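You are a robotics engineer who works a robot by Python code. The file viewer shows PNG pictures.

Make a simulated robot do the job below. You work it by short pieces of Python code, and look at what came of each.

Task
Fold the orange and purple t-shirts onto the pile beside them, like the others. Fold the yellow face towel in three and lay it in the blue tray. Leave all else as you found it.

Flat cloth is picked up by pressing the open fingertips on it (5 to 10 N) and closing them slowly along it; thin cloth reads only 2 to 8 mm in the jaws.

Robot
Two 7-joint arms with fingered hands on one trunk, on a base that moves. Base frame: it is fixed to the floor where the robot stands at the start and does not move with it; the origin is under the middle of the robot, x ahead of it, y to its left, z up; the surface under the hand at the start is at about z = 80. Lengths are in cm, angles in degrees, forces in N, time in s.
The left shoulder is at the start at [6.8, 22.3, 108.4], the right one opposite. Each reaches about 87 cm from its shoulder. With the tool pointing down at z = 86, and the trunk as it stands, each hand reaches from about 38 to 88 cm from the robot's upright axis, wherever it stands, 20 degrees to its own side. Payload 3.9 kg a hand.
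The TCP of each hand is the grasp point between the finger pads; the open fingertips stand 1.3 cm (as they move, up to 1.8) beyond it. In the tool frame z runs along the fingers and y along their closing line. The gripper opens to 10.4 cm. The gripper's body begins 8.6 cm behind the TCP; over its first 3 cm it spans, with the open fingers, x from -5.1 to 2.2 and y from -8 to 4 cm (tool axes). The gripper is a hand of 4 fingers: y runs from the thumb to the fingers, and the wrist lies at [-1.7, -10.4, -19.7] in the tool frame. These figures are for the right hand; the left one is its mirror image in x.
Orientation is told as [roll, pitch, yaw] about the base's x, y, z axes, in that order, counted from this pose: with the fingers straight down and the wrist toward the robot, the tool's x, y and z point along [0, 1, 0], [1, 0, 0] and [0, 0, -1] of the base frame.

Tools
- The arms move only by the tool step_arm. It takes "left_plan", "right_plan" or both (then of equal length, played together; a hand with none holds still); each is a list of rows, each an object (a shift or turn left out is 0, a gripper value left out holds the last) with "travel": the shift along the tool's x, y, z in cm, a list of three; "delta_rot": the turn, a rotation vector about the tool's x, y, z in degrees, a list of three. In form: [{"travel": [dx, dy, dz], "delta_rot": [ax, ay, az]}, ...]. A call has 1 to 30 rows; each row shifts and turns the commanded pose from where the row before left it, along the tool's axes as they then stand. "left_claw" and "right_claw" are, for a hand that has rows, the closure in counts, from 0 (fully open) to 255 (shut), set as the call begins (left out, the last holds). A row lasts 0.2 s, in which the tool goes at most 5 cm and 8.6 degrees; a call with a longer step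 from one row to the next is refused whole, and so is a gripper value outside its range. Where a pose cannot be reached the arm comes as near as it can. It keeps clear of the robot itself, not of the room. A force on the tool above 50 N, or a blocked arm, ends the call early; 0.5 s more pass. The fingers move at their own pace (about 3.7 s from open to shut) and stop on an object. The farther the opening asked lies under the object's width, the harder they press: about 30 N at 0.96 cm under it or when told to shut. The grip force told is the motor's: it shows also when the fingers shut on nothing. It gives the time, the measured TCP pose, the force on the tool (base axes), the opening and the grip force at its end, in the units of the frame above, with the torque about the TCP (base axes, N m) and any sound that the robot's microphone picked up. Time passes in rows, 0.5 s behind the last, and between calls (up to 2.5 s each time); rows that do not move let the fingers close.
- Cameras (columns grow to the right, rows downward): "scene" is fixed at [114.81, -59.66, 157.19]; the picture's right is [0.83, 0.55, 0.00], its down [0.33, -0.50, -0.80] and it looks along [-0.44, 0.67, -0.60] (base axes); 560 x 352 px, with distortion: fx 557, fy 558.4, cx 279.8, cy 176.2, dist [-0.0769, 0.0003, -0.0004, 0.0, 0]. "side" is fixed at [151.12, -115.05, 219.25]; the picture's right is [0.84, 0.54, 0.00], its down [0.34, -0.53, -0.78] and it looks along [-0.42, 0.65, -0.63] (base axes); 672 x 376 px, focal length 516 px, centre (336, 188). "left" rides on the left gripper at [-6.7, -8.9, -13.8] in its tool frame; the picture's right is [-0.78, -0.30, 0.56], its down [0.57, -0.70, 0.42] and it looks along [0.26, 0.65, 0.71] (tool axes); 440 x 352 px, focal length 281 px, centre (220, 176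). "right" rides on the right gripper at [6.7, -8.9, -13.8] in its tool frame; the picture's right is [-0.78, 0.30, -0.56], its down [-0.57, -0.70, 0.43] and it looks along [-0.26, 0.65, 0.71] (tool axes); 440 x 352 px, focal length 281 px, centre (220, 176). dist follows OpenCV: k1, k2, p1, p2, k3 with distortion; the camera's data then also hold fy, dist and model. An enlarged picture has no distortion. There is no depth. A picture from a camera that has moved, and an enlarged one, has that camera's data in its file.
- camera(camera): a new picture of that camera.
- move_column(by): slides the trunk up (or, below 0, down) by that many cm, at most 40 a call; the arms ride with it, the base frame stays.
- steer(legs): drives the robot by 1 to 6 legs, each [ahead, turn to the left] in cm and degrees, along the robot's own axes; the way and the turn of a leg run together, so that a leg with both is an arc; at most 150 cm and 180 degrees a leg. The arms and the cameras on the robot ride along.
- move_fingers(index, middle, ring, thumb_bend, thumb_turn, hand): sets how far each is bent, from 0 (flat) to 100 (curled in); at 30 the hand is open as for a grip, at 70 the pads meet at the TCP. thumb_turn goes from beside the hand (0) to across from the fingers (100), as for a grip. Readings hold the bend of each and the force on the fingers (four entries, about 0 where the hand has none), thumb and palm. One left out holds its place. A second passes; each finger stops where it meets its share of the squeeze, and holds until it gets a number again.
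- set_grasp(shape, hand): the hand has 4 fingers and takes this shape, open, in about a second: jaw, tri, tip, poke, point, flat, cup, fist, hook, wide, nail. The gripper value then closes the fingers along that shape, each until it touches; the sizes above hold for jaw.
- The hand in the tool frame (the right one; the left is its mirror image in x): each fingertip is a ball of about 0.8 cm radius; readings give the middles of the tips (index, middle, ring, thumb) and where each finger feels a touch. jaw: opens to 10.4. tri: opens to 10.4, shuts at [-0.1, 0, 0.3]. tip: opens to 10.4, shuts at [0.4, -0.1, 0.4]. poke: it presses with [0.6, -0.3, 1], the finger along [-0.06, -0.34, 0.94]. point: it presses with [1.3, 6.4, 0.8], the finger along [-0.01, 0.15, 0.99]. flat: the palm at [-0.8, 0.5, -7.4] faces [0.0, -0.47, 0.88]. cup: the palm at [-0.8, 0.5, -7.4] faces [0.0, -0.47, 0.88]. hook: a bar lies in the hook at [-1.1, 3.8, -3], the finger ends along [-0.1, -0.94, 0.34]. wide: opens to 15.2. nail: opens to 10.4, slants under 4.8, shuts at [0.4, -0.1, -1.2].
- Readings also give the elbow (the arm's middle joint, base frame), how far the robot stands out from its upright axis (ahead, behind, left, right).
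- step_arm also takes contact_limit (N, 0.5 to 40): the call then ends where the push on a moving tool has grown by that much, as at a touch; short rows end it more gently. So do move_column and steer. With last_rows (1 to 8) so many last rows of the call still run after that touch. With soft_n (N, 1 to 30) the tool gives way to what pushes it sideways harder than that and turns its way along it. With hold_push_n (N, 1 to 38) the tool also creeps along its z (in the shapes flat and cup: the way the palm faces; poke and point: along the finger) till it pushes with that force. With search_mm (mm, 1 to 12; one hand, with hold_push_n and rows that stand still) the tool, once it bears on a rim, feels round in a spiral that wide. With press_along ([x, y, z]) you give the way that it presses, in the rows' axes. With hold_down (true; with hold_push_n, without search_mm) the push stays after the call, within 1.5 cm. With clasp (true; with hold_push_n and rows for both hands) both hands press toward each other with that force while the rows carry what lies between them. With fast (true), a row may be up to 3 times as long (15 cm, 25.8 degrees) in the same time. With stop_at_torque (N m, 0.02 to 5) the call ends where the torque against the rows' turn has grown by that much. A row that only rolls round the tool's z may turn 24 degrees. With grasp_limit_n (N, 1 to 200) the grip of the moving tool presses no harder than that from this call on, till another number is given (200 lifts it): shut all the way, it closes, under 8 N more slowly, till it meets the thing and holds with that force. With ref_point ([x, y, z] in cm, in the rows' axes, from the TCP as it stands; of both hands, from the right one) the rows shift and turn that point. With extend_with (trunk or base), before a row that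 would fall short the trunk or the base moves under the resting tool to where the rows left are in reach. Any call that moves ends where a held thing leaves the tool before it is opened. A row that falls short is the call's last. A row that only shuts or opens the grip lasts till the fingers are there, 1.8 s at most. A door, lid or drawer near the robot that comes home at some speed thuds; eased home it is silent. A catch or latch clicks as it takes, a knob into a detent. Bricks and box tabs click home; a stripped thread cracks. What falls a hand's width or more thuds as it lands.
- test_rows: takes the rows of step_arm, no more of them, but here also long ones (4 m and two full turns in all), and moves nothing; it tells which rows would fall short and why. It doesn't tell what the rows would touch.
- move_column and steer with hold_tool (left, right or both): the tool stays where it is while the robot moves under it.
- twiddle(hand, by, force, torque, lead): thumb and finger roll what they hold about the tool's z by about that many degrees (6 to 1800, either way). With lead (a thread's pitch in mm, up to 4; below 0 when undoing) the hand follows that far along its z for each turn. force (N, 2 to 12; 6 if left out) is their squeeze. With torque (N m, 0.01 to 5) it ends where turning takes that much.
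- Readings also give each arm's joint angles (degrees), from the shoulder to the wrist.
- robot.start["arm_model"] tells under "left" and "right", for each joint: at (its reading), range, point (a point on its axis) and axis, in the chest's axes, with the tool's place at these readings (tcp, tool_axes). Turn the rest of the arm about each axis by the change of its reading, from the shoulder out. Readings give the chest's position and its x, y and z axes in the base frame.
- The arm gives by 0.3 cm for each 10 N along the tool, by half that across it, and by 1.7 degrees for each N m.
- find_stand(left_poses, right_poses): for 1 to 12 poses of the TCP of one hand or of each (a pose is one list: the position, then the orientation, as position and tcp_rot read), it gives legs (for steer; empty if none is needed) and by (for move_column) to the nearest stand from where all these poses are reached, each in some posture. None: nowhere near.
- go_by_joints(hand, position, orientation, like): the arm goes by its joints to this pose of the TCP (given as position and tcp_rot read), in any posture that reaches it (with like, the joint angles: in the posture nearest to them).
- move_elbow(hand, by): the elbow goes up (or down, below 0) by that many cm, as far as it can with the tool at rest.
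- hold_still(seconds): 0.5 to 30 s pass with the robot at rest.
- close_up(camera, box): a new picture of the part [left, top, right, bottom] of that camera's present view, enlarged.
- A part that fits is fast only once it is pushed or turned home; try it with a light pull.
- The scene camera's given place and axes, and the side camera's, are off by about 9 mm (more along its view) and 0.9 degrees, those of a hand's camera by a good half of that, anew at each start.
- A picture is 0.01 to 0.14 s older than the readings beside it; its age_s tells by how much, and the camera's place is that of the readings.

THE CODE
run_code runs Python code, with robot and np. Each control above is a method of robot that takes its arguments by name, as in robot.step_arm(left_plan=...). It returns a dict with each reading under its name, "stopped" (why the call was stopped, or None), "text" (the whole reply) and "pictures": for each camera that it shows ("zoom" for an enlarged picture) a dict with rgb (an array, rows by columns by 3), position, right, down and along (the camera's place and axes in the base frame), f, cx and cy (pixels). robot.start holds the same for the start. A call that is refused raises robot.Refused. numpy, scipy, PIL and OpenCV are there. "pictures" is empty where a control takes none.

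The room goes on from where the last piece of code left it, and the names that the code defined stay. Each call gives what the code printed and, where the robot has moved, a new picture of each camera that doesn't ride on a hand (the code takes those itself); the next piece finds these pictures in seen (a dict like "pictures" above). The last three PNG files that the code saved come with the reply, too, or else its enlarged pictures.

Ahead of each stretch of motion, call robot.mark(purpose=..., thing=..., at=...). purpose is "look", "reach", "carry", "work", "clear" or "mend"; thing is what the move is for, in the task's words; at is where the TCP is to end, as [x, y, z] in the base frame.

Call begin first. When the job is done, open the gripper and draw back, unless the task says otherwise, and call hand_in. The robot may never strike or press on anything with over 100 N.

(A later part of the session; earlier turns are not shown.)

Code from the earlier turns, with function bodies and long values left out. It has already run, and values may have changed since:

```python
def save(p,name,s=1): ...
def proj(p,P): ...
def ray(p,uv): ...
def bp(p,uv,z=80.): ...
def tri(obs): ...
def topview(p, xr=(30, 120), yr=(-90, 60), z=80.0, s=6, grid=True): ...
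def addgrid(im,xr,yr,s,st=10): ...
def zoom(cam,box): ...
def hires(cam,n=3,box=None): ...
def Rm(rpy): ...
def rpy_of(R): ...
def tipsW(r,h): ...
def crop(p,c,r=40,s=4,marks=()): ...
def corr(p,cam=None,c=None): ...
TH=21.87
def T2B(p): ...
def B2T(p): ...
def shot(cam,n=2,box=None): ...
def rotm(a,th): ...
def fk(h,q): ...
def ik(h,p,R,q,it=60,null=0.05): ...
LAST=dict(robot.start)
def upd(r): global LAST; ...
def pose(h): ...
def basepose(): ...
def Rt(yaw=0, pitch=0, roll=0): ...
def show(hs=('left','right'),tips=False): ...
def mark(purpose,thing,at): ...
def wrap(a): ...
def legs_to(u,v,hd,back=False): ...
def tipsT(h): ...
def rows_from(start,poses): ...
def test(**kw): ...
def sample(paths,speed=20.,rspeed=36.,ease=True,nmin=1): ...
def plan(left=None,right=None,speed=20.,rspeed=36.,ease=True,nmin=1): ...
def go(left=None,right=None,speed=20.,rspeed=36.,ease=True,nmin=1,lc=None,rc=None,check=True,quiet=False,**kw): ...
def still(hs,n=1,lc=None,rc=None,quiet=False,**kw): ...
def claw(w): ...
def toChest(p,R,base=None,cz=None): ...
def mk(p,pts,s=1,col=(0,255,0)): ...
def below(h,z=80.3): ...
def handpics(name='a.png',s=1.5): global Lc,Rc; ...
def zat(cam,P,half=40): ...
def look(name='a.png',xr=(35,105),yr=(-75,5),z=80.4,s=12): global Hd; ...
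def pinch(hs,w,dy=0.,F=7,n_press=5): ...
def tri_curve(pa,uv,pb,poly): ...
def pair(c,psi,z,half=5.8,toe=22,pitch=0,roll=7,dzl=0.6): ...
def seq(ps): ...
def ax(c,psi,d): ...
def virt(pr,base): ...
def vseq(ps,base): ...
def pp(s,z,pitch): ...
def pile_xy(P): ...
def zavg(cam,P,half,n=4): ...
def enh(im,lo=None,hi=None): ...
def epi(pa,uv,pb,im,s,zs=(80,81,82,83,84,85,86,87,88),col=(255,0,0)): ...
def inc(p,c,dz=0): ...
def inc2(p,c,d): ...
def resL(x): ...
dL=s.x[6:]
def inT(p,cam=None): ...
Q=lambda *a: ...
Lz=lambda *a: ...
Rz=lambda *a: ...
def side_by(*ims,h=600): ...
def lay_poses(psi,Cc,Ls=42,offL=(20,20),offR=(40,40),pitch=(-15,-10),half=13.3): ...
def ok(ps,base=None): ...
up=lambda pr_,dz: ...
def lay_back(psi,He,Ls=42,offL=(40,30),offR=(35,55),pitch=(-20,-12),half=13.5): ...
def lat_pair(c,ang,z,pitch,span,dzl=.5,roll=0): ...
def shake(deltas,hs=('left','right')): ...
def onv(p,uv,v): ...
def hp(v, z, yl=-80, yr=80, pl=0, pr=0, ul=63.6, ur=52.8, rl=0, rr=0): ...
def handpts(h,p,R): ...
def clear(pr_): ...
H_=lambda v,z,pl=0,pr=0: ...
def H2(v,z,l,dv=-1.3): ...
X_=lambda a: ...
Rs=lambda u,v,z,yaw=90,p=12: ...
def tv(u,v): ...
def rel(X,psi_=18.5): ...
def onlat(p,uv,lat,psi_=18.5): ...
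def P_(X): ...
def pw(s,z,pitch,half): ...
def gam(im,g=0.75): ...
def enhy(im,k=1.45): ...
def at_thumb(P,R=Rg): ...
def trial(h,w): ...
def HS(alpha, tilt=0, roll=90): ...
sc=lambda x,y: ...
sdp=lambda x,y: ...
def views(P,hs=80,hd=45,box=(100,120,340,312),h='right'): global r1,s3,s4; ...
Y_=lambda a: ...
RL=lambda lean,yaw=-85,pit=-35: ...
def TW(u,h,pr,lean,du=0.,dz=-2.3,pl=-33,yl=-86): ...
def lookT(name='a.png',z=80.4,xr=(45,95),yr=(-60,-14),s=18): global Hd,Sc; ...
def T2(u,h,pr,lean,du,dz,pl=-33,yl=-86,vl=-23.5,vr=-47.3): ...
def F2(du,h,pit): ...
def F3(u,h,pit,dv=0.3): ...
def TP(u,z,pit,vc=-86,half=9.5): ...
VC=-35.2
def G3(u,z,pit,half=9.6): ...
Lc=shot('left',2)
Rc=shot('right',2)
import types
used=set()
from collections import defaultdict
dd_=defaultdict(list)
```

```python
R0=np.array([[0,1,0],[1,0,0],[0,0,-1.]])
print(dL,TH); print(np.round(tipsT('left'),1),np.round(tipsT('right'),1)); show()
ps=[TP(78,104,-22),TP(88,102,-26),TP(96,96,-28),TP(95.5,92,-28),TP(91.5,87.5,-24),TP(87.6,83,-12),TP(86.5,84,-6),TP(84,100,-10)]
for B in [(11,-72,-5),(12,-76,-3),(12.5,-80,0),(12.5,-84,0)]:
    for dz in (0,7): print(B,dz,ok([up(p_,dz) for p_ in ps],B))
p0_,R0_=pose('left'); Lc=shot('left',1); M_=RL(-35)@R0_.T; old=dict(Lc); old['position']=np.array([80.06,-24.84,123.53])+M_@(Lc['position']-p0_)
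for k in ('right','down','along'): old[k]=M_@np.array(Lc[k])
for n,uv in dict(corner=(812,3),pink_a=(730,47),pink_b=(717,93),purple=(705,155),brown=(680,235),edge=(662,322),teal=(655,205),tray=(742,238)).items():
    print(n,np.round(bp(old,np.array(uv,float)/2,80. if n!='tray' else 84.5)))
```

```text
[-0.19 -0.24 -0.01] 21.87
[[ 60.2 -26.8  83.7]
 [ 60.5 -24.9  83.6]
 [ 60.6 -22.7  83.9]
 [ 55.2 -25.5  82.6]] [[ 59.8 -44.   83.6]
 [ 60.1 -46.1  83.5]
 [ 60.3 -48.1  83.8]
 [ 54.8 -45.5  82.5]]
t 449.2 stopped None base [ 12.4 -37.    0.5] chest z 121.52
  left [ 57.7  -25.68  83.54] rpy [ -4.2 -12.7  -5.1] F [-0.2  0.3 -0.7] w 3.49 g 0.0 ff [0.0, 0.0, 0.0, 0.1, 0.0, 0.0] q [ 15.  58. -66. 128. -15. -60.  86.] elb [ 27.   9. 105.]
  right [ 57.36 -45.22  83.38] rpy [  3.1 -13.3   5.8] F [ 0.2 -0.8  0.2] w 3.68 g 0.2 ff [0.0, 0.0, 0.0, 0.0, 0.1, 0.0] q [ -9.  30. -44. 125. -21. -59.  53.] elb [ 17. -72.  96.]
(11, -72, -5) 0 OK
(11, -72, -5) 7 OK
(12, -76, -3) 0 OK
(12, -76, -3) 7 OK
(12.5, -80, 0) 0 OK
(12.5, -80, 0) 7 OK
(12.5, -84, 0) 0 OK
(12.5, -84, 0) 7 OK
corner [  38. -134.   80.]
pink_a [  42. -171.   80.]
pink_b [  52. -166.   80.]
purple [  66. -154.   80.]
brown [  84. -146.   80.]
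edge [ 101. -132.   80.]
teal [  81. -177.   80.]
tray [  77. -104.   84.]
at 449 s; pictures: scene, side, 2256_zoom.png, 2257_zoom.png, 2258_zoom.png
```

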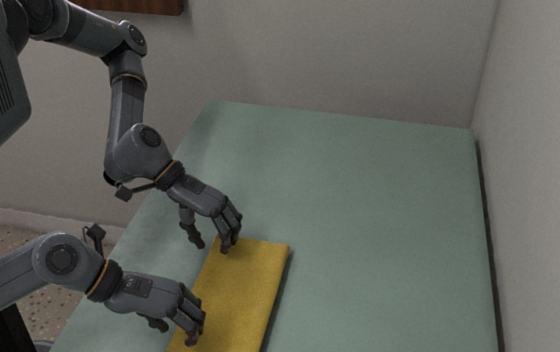

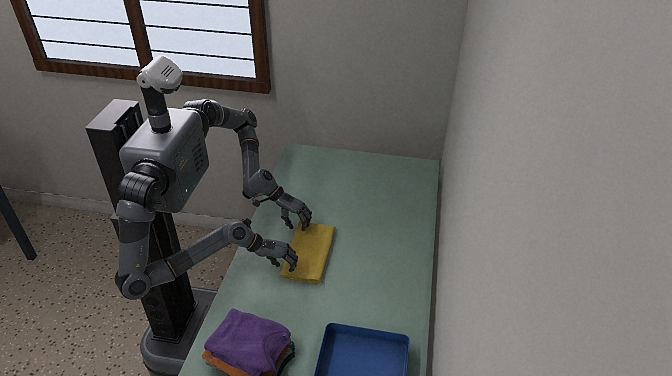

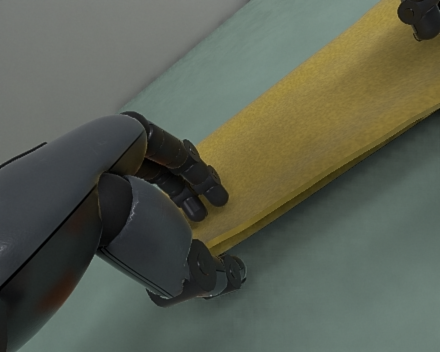

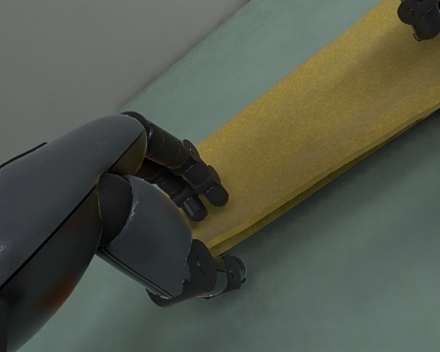

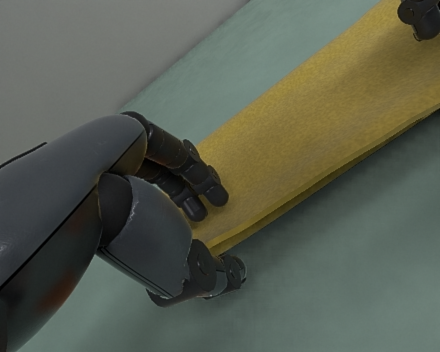

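```python
go(**seq([G3(58.1,82.2,-13)]),speed=5,quiet=True)
pinch(('left','right'),3.6,dy=1.5,F=6)
pl_,pr_=pose('left')[0],pose('right')[0]; VC=(pl_[1]+pr_[1])/2; HT=(pl_[1]-pr_[1])/2; print(VC,HT)
mark('carry','yellow face towel: into the blue tray',TP(86,83,-12)[1][0])
go(**seq([G3(60.8,86,-17,HT),G3(64.5,92,-21,HT)]),speed=10)
Lc=shot('left',2); Rc=shot('right',2); save(np.hstack([enhy(Lc['rgb'],1.1),enhy(Rc['rgb'],1.1)]),'c.png',1)
save(enhy(zavg('side',(66,-38,86),54,3)['rgb']),'b.png',1.6)
```

```text
left pressed [ 58.22 -25.71  82.25] [-1.2  1.6  4.9]
right pressed [ 58.27 -44.77  81.56] [-1.5 -1.6  5.9]
t 453.3 stopped None base [ 12.4 -37.    0.5] chest z 121.46
  left [ 59.7  -25.87  82.44] rpy [ -4.1 -13.4  -5.2] F [-0.9 -0.5  5.6] w 0.0 g 30.6 ff [0.1, 0.0, 0.1, 0.0, 0.0, 0.0] q [ 17.  56. -65. 123. -14. -58.  85.] elb [ 28.   8. 104.]
     tips [[-0.74, 0.31, 0.44], [1.08, 0.58, 0.43], [3.03, 0.07, 0.13], [0.18, -1.21, 0.32]] [69.0, 70.0, 71.0, 69.0, 100.0]
  right [ 59.84 -44.57  81.66] rpy [  3.7 -13.3   5.2] F [0.2 0.7 4.6] w 0.35 g 29.6 ff [0.0, 0.0, 0.0, 0.0, 0.1, 0.1] q [ -5.  28. -44. 118. -20. -57.  54.] elb [ 19. -71.  95.]
     tips [[0.7, 0.55, 0.51], [-1.09, 0.9, 0.31], [-3.03, 0.31, 0.08], [0.06, -1.49, 0.32]] [69.0, 70.0, 71.0, 66.0, 100.0]
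-35.218131438715076 9.347991103617131
t 455.2 stopped None base [ 12.4 -37.    0.5] chest z 121.47
  left [ 64.68 -25.86  92.16] rpy [ -4.  -20.5  -4.8] F [-0.4 -0.2 -1.8] w 0.0 g 29.8 ff [0.0, 0.0, 0.0, 0.0, 0.0, 0.0] q [ 24.  58. -59. 129.  -8. -62.  82.] elb [ 30.   8. 107.]
  right [ 64.61 -44.56  91.6 ] rpy [  4.4 -20.3   4.6] F [ 0.1 -0.2 -0.3] w 0.0 g 30.3 ff [0.0, 0.1, 0.0, 0.0, 0.0, 0.0] q [  3.  28. -40. 125. -15. -64.  51.] elb [ 24. -70.  95.]
at 455 s; pictures: scene, side, c.png, b.png
```

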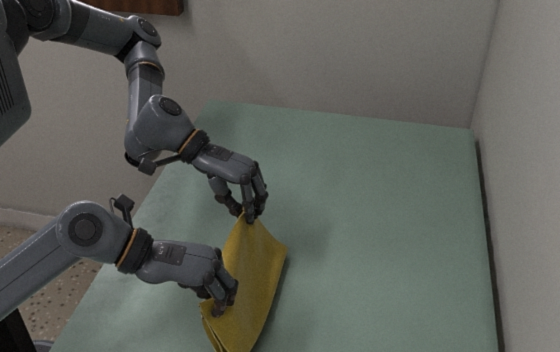

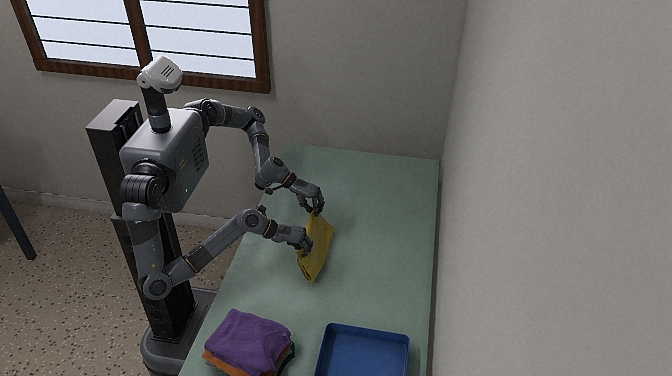

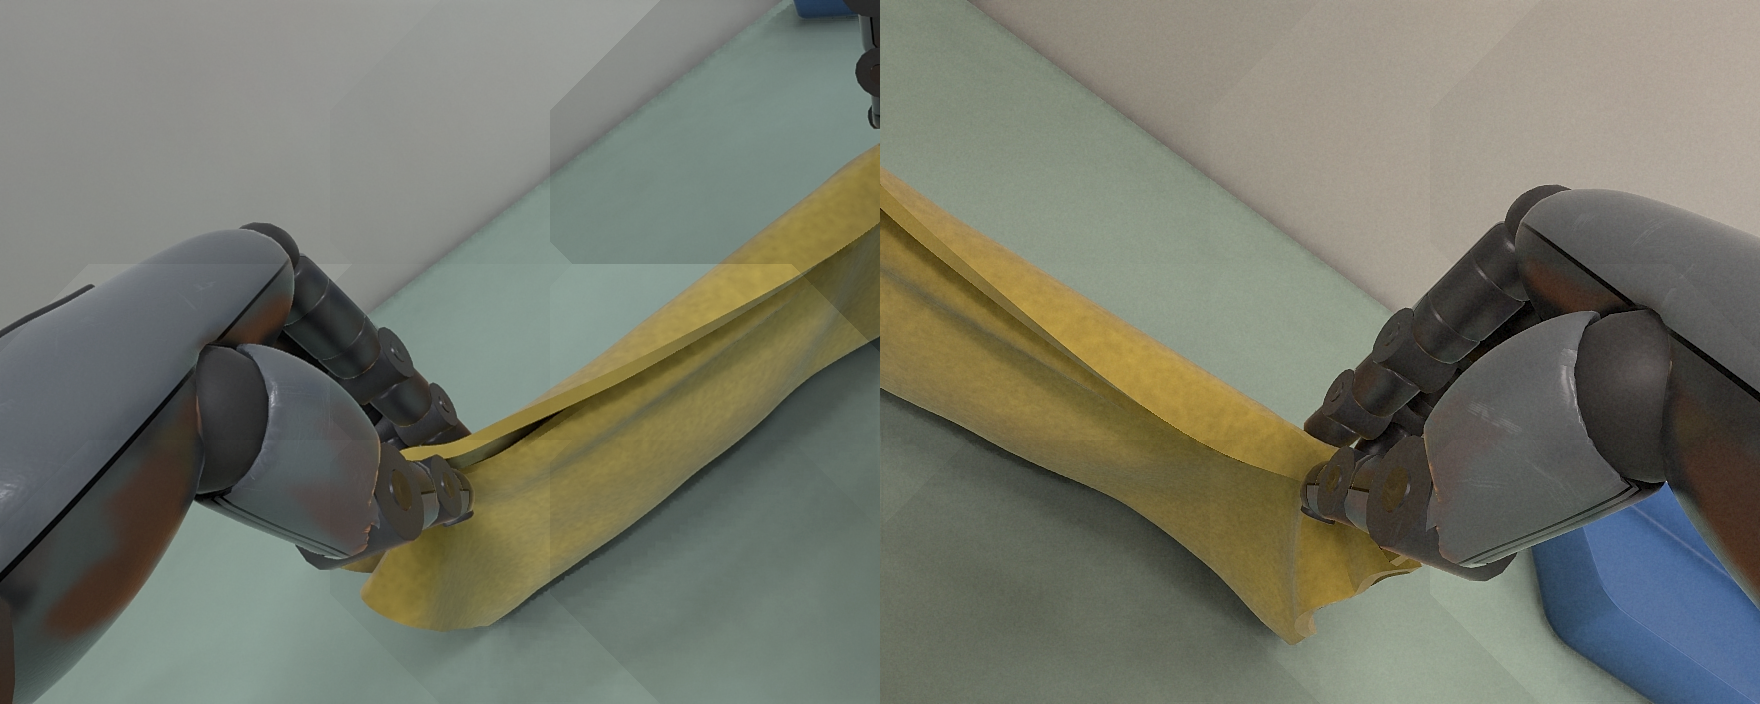

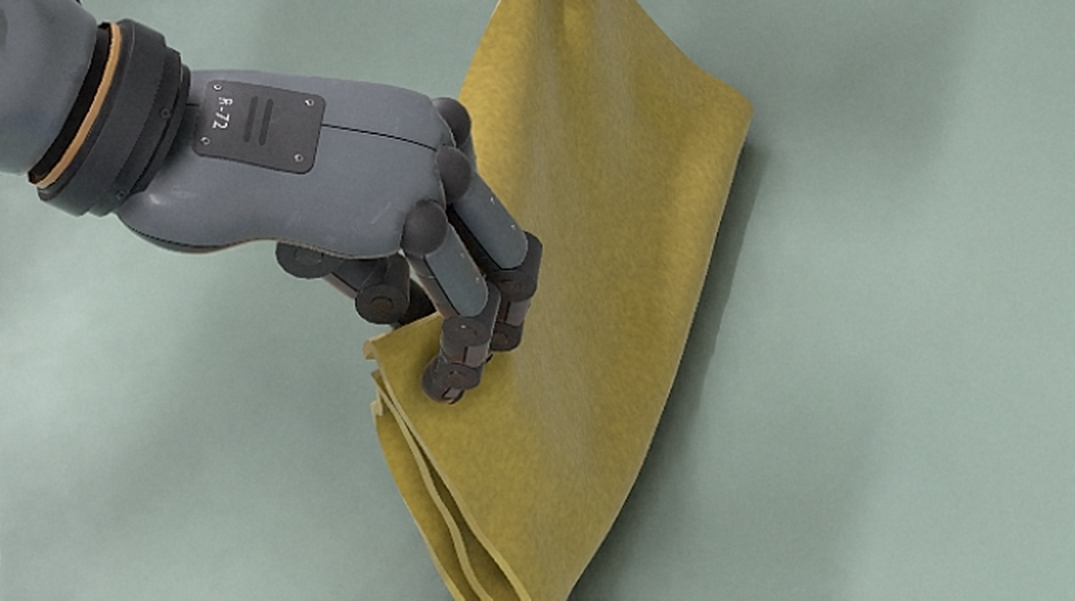

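```python
go(**seq([G3(69,100,-22,HT),G3(75,107,-24,HT)]),speed=14)
r=upd(robot.steer(legs=[[-11,0],[0,-82.5],[37,0],[0,78],[4.5,0]])); show(); print([l for l in r['text'].split('\n') if 'sound' in l.lower() or 'bump' in l.lower()])
Lc=shot('left',2); Rc=shot('right',2); save(np.hstack([enhy(Lc['rgb'],1.1),enhy(Rc['rgb'],1.1)]),'c.png',1)
s4=zavg('side',(76,-78,98),75,3); save(enhy(s4['rgb'],1.3),'b.png',1.6)
```

```text
t 457.6 stopped None base [ 12.4 -37.    0.5] chest z 121.5
  left [ 74.94 -25.84 107.62] rpy [ -3.8 -24.   -5. ] F [-0.3 -0.5 -2. ] w 0.0 g 30.5 ff [0.0, 0.0, 0.0, 0.0, 0.0, 0.1] q [ 46.  58. -49. 122.  19. -66.  70.] elb [ 38.   6. 113.]
  right [ 74.91 -44.57 107.04] rpy [  3.9 -23.9   5.2] F [ 0.4 -0.1 -0.6] w 0.0 g 30.2 ff [0.0, 0.1, 0.0, 0.0, 0.0, 0.0] q [ 30.  24. -29. 118.   3. -78.  42.] elb [ 37. -68. 100.]
t 468.9 stopped None base [ 10.  -73.5  -5.3] chest z 121.49
  left [ 73.73 -69.13 107.5 ] rpy [ -4.  -23.9 -10.5] F [-0.3 -1.3 -2.2] w 0.0 g 29.9 ff [0.0, 0.0, 0.0, 0.0, 0.0, 0.1] q [ 45.  57. -49. 122.  19. -66.  70.] elb [ 40. -33. 113.]
  right [ 71.92 -87.72 106.97] rpy [  4.  -24.1  -0.2] F [ 0.1  0.4 -0.6] w 0.0 g 30.2 ff [0.1, 0.1, 0.0, 0.0, 0.0, 0.0] q [ 29.  24. -28. 118.   3. -77.  42.] elb [  32. -107.  100.]
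[]
at 471 s; pictures: scene, side, c.png, b.png
```

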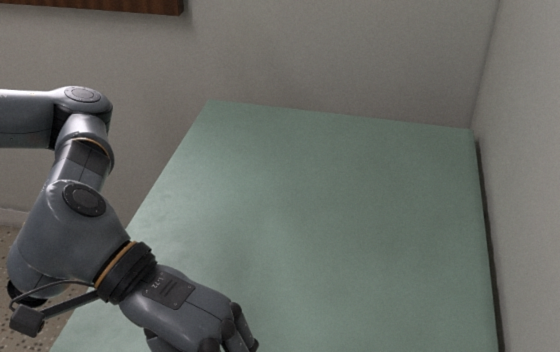

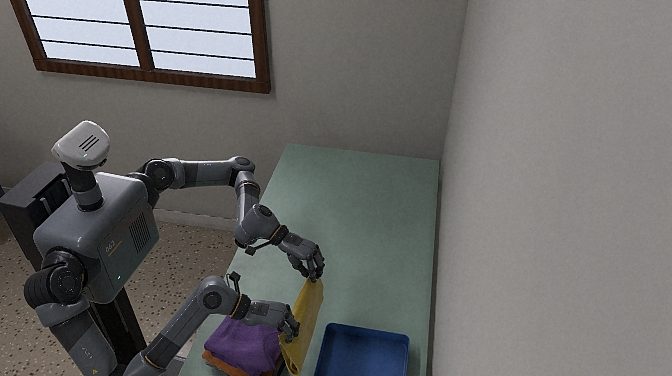

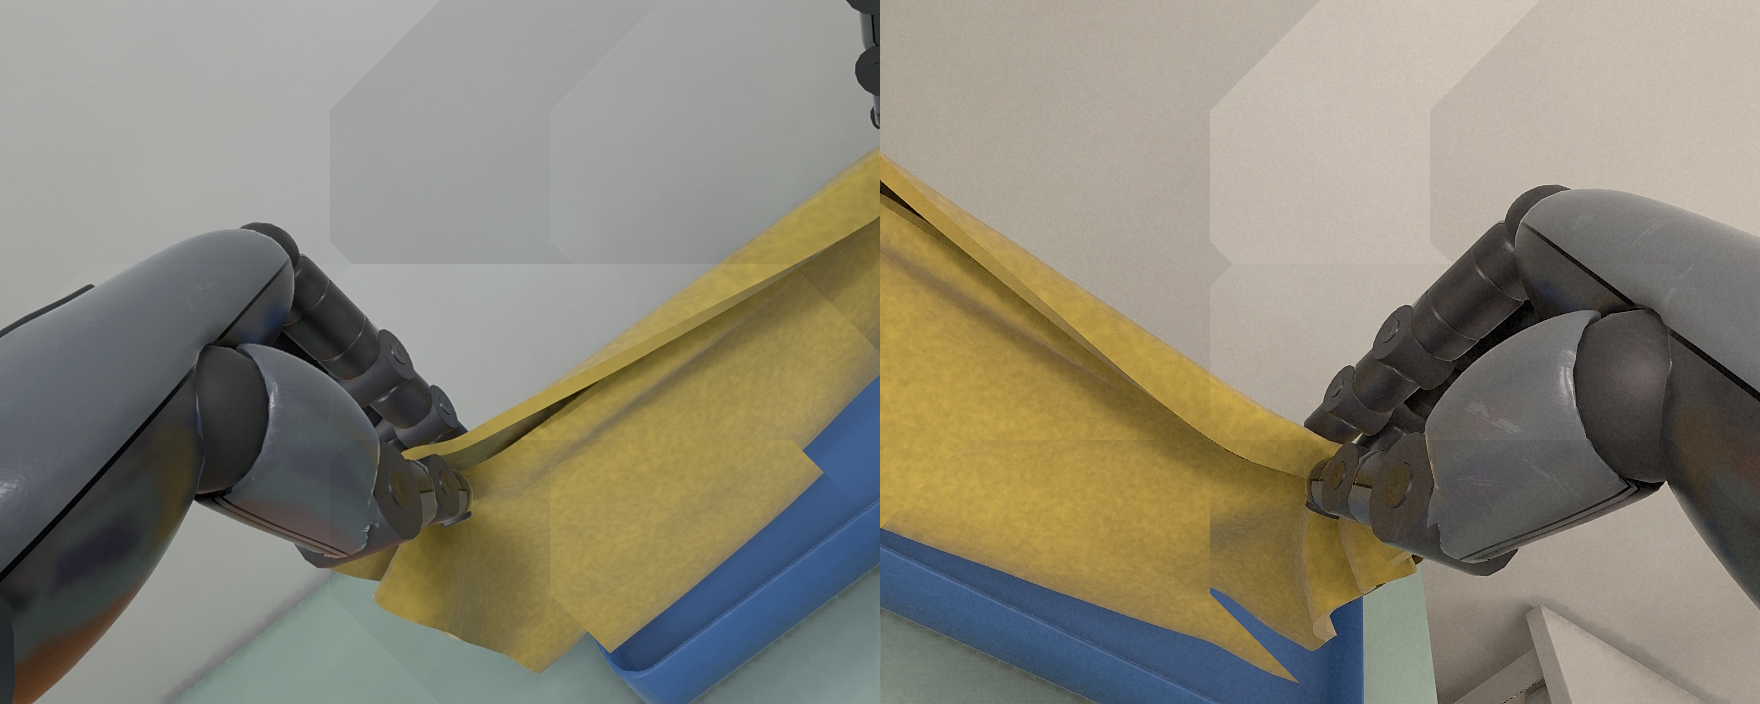

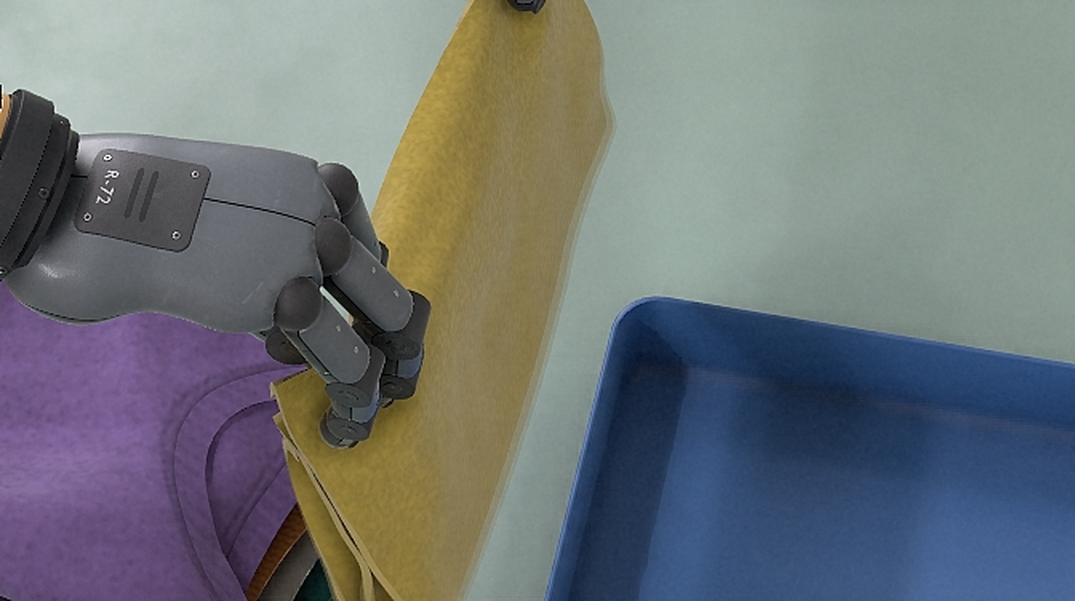

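```python
print('left near rim',np.round(bp(Lc,np.array([700,642.]),84.5),1),'left wall rim',np.round(bp(Lc,np.array([606,652.]),84.5),1),'right wall rim',np.round(bp(Rc,np.array([483,620.]),84.5),1),np.round(bp(Rc,np.array([456,680.]),84.5),1),'near rim',np.round(bp(Rc,np.array([200,645.]),84.5),1))
def TP(u,z,pit,vc=-86): return (np.array([u,vc+HT,z+0.55]),Rt(-5,pit,-4)),(np.array([u,vc-HT,z]),Rt(5,pit,4))
ps=[TP(85,104,-27,-83),TP(94,98,-30),TP(95.3,92.8,-30),TP(91.5,88.8,-26),TP(87.2,84.6,-18)]
t_=ok(ps+[TP(86.3,83,-12),TP(85,83.5,-4),TP(84,98,-8)]); print(t_)
if t_=='OK':
    go(**seq(ps),speed=12)
    Lc=shot('left',2); Rc=shot('right',2); save(np.hstack([enhy(Lc['rgb'],1.1),enhy(Rc['rgb'],1.1)]),'c.png',1)
    s4=zavg('side',(88,-78,86),60,3); save(enhy(s4['rgb'],1.3),'b.png',1.6)
```

```text
left near rim [ 77.7 -72.6  84.5] left wall rim [ 80.6 -67.7  84.5] right wall rim [  88.  -105.4   84.5] [  82.1 -103.1   84.5] near rim [ 76.9 -86.2  84.5]
OK
t 477.5 stopped None base [ 10.  -73.5  -5.3] chest z 121.51
  left [ 87.13 -76.7   85.17] rpy [ -3.8 -18.3  -5.3] F [-0.1 -1.5 -1.5] w 0.0 g 29.9 ff [0.0, 0.0, 0.1, 0.0, 0.0, 0.0] q [ 52.  21. -64.  58.   4. -41.  77.] elb [ 45. -50. 106.]
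  right [ 87.14 -95.35  84.66] rpy [  4.1 -18.    4.8] F [ 0.1  0.9 -0.3] w 0.0 g 30.1 ff [0.1, 0.1, 0.1, 0.1, 0.1, 0.0] q [ 40.  18. -29.  59.  19. -34.  23.] elb [  37. -104.  102.]
at 477 s; pictures: scene, side, c.png, b.png
```

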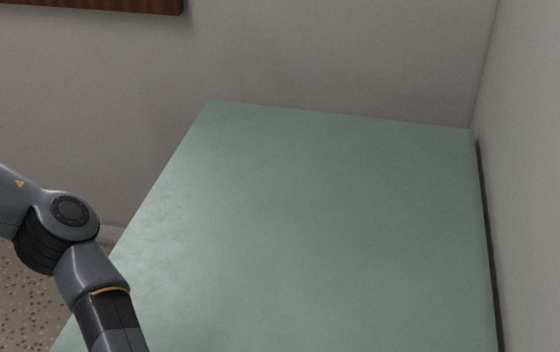

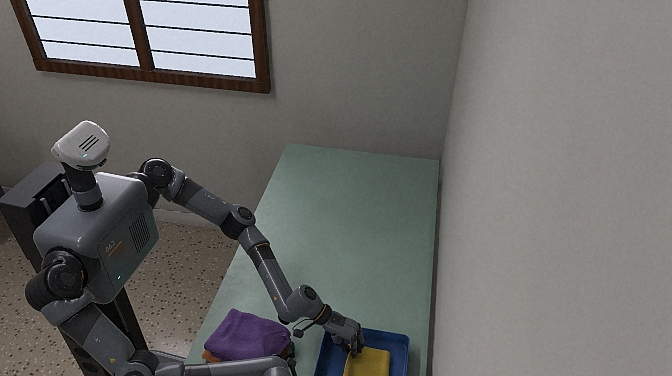

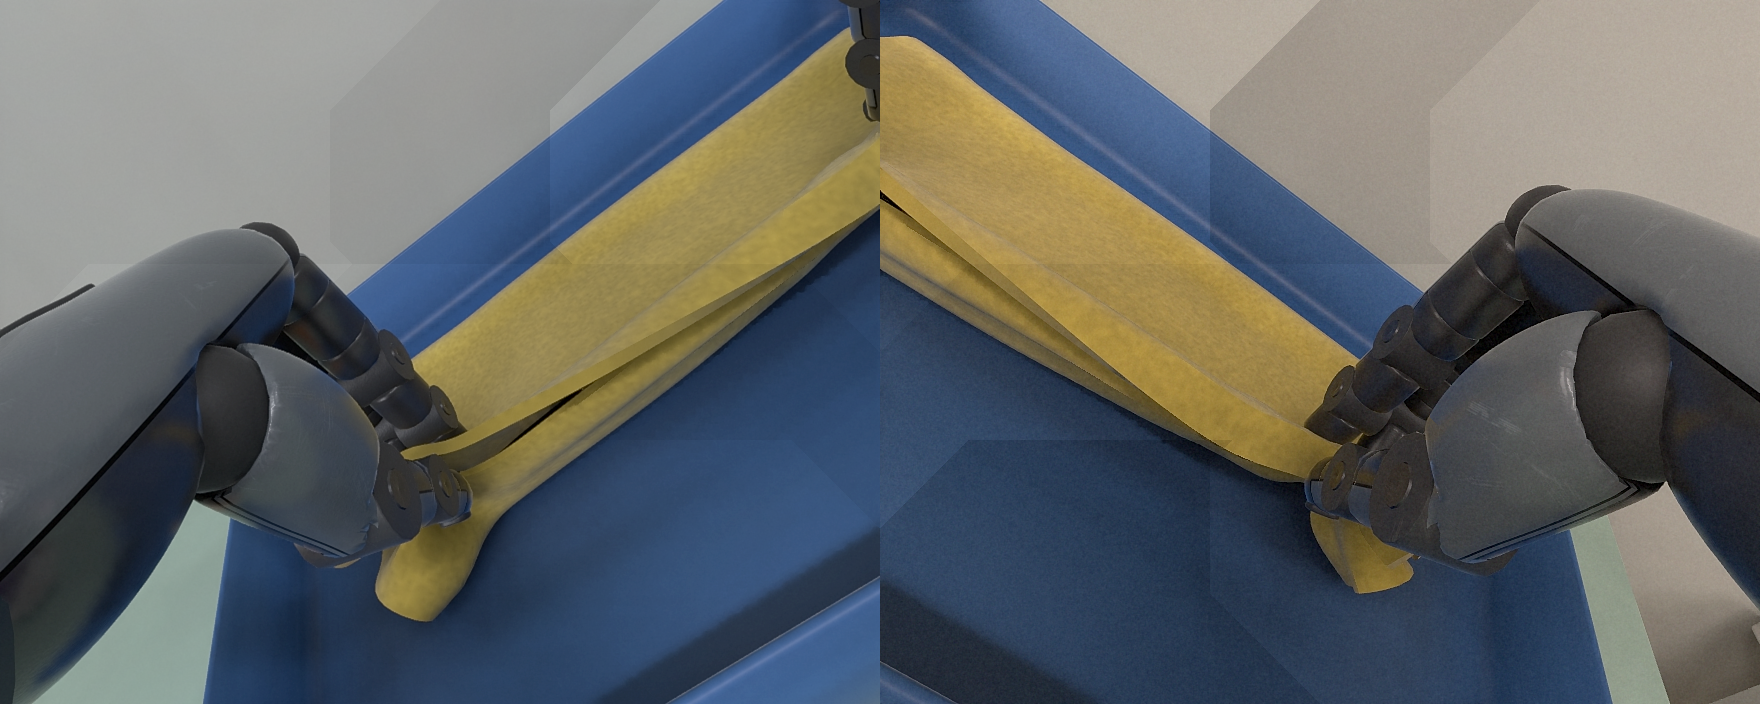

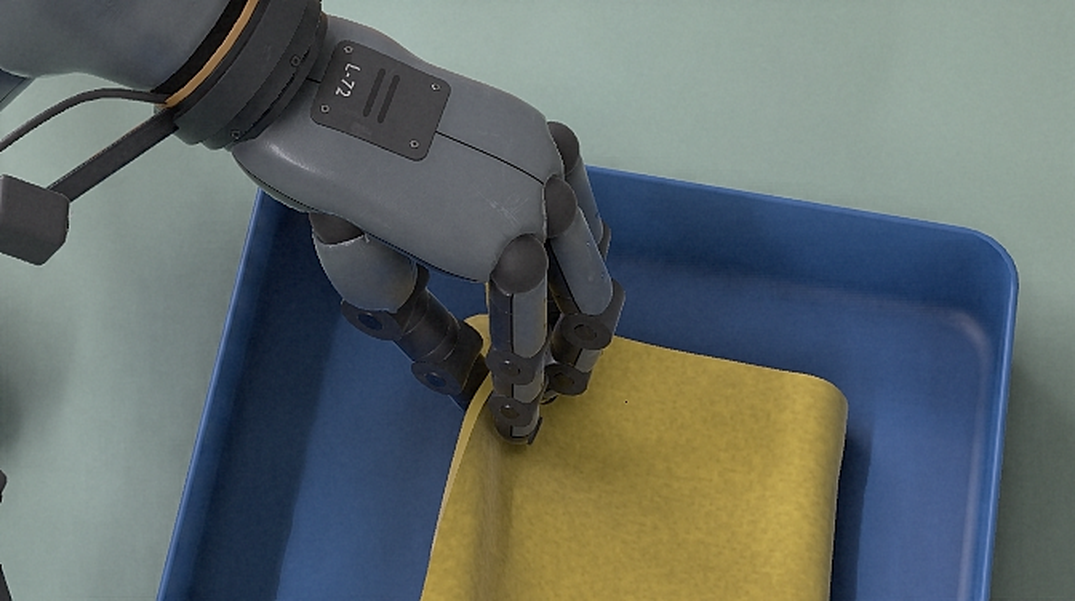

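```python
go(**seq([TP(86.5,83.1,-14)]),speed=5,quiet=True)
mark('clear','yellow face towel: let go in the tray',TP(78,102,-14)[1][0])
go(**seq([TP(85.2,83.3,-8)]),nmin=6,lc=claw(2.8),rc=claw(2.8),quiet=True)
go(**seq([TP(83.9,84.3,-5),TP(83.3,89,-6),TP(80,97,-10),TP(76,103,-12)]),speed=14,lc=claw(4.5),rc=claw(4.5))
Lc=shot('left',2); Rc=shot('right',2); save(np.hstack([enhy(Lc['rgb'],1.1),enhy(Rc['rgb'],1.1)]),'c.png',1)
s4=zavg('side',(88,-78,83),56,3); save(enhy(s4['rgb'],1.3),'b.png',1.6)
save(np.hstack([enhy(topview(Lc,xr=(72,108),yr=(-110,-62),s=18,z=82),1.1),enhy(topview(Rc,xr=(72,108),yr=(-110,-62),s=18,z=82),1.1)]),'a.png')
```

```text
t 482.4 stopped None base [ 10.  -73.5  -5.3] chest z 121.51
  left [ 76.05 -76.72 103.61] rpy [ -3.8 -11.9  -5.1] F [-0.1  0.  -0.9] w 4.35 g 0.1 ff [0.1, 0.0, 0.0, 0.0, 0.0, 0.0] q [ 55.  37. -53. 104.  24. -79.  69.] elb [ 46. -43. 111.]
  right [ 75.88 -95.37 103.03] rpy [  3.9 -12.1   4.7] F [ 0.2 -0.5  0. ] w 4.3 g 0.2 ff [0.0, 0.1, 0.0, 0.1, 0.0, 0.0] q [ 34.  32. -21. 106.  26. -75.  29.] elb [  33. -111.  103.]
at 482 s; pictures: scene, side, c.png, b.png, a.png
```

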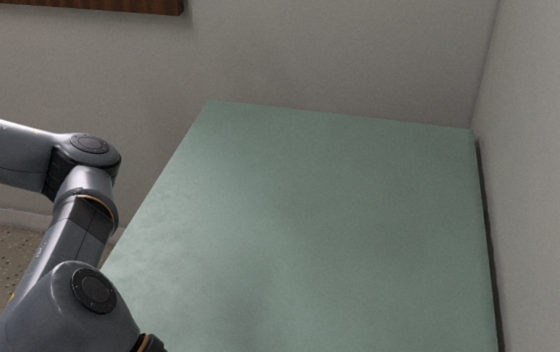

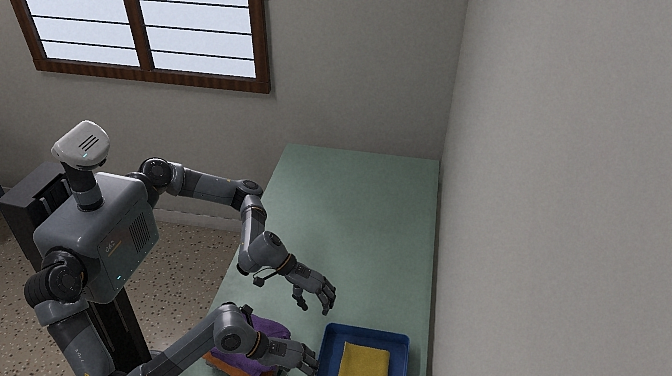

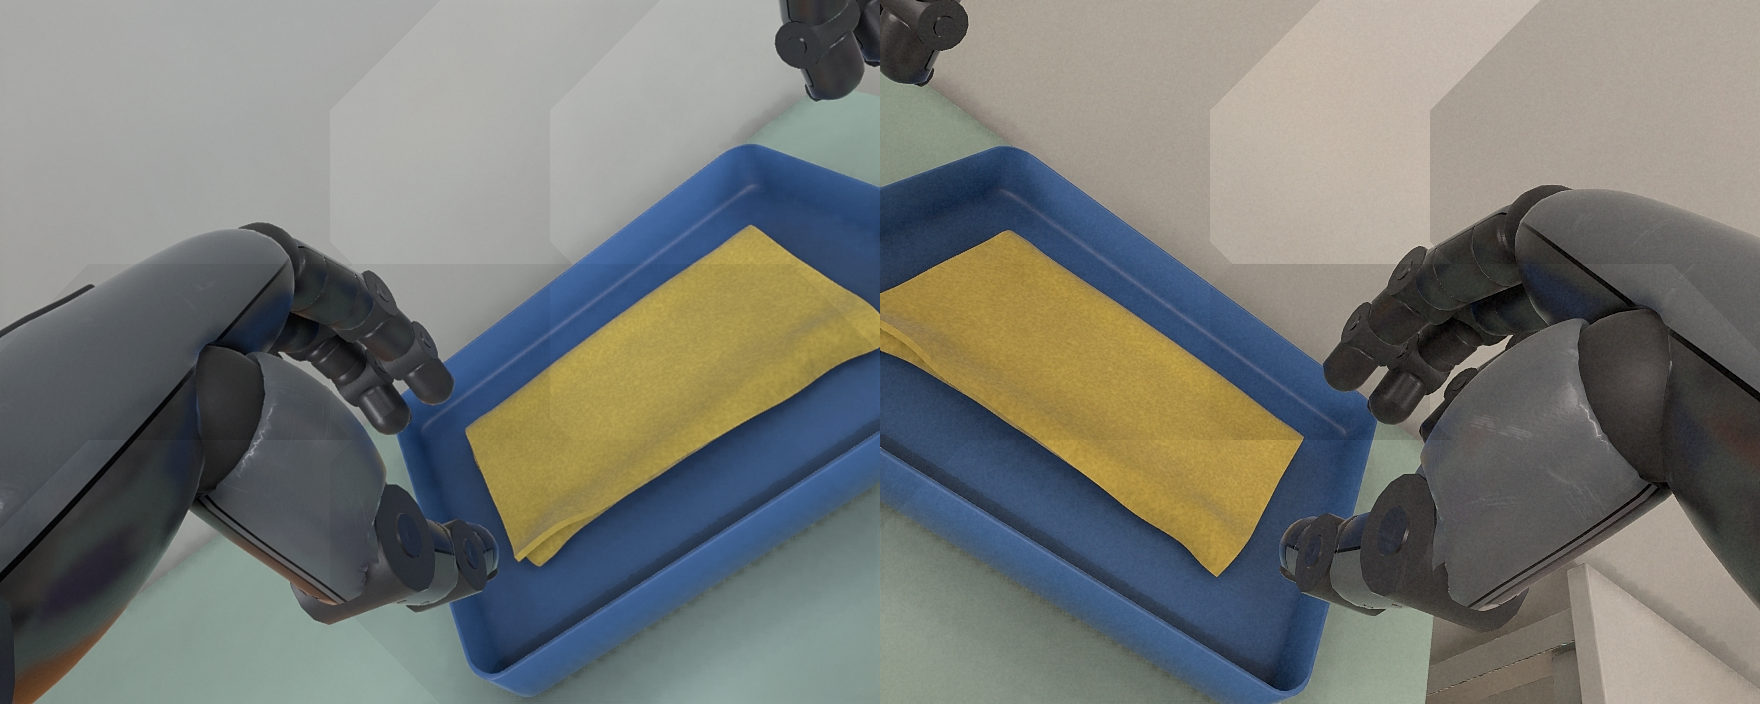

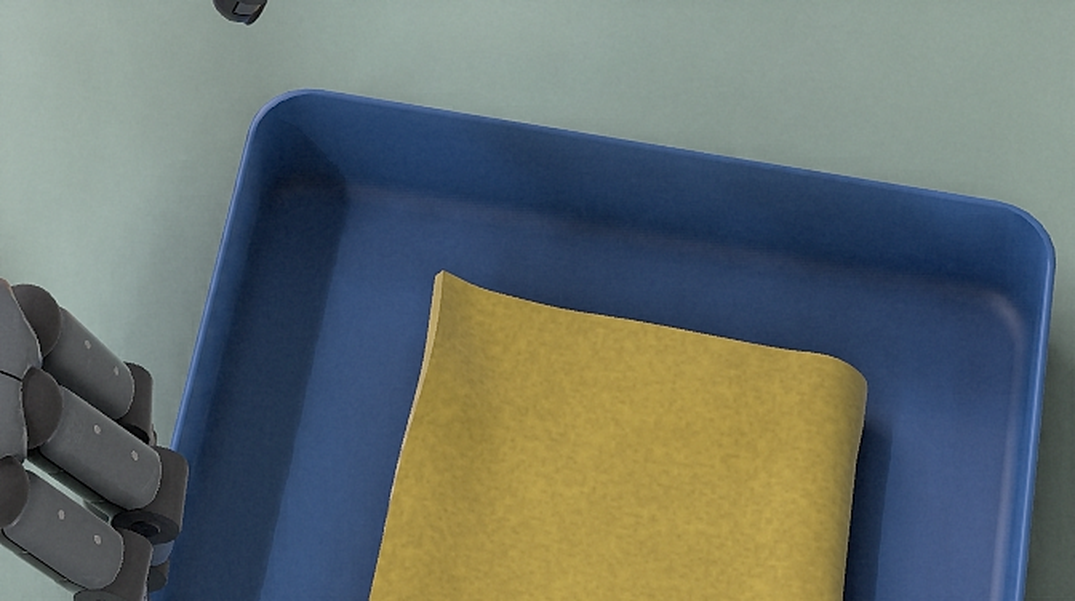

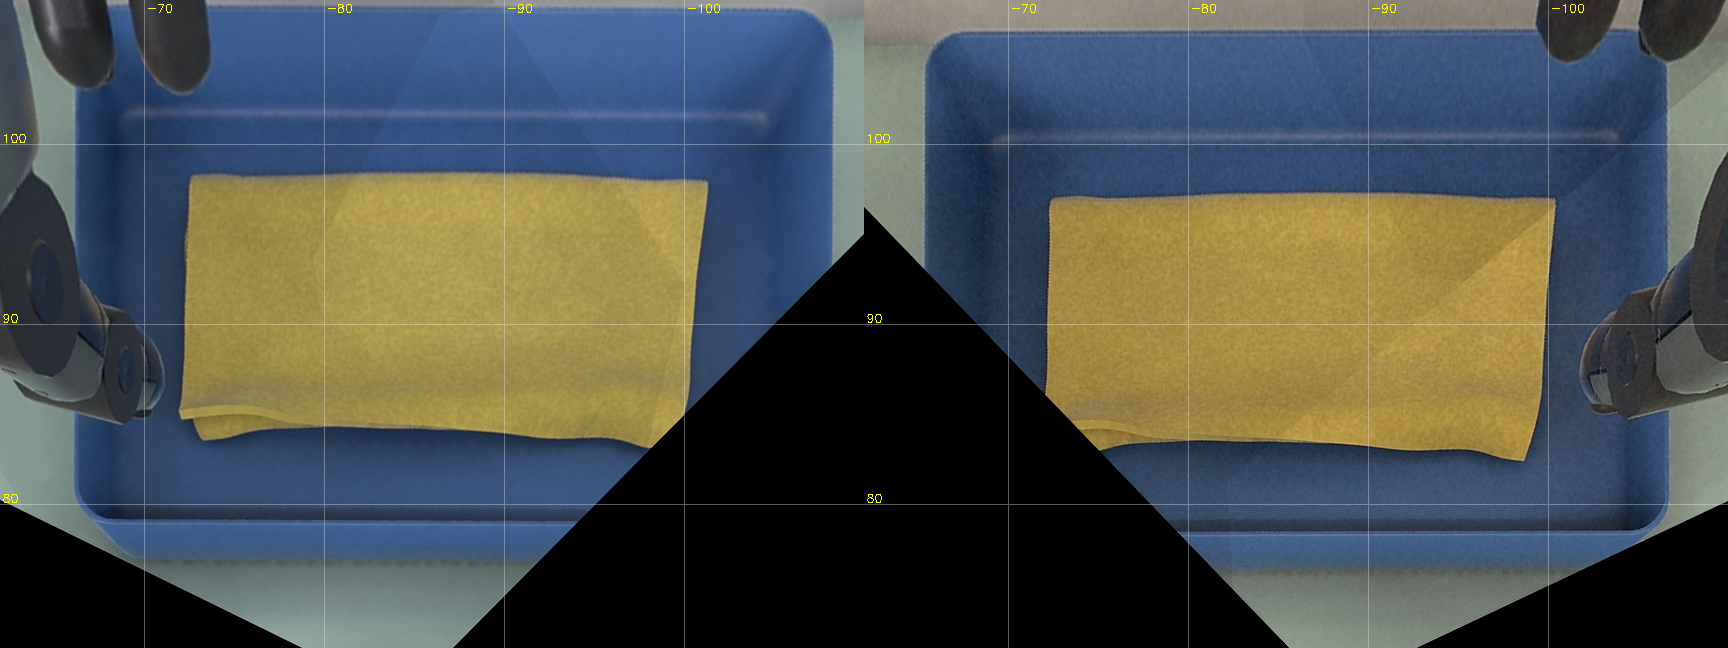

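```python
fl=(np.array([63,-54,107.]),Rt(-10,-10,-4)); fr=(np.array([57,-110,107.]),Rt(0,-10,4))
print(ok([(fl,fr)]))
mark('clear','hands clear of the pile and the tray',fr[0])
go(left=[fl],right=[fr],speed=14,lc=0,rc=0)
s4=zavg('side',(70,-78,85),118,4); save(gam(s4['rgb']),'a.png',2)
s5=zavg('side',(57,-80,86),58,4); save(gam(s5['rgb']),'b.png',1.7)
Lc=shot('left',2); Rc=shot('right',2); save(np.hstack([gam(Lc['rgb']),gam(Rc['rgb'])]),'c.png',1)
print(np.round(bp(s5,np.array([97,358])/1.7,89.5),1))
```

```text
OK
t 485.1 stopped None base [ 10.  -73.5  -5.3] chest z 121.47
  left [ 63.04 -53.92 107.02] rpy [ -3.8 -10.1 -10.5] F [-0.2  0.1 -0.7] w 10.35 g 0.0 ff [0.0, 0.1, 0.0, 0.0, 0.0, 0.0] q [  4.  85.  -5. 142.  51. -61.  57.] elb [ 26. -24. 119.]
  right [  57.02 -110.02  106.83] rpy [  4.2 -10.3   0.2] F [ 0.  -0.2 -0.2] w 9.65 g 0.0 ff [0.0, 0.0, 0.0, 0.0, 0.1, 0.0] q [  2.  42.  14. 138.  46. -88.  22.] elb [  17. -117.  101.]
[ 44.9 -86.1  89.5]
at 488 s; pictures: scene, side, a.png, b.png, c.png
```

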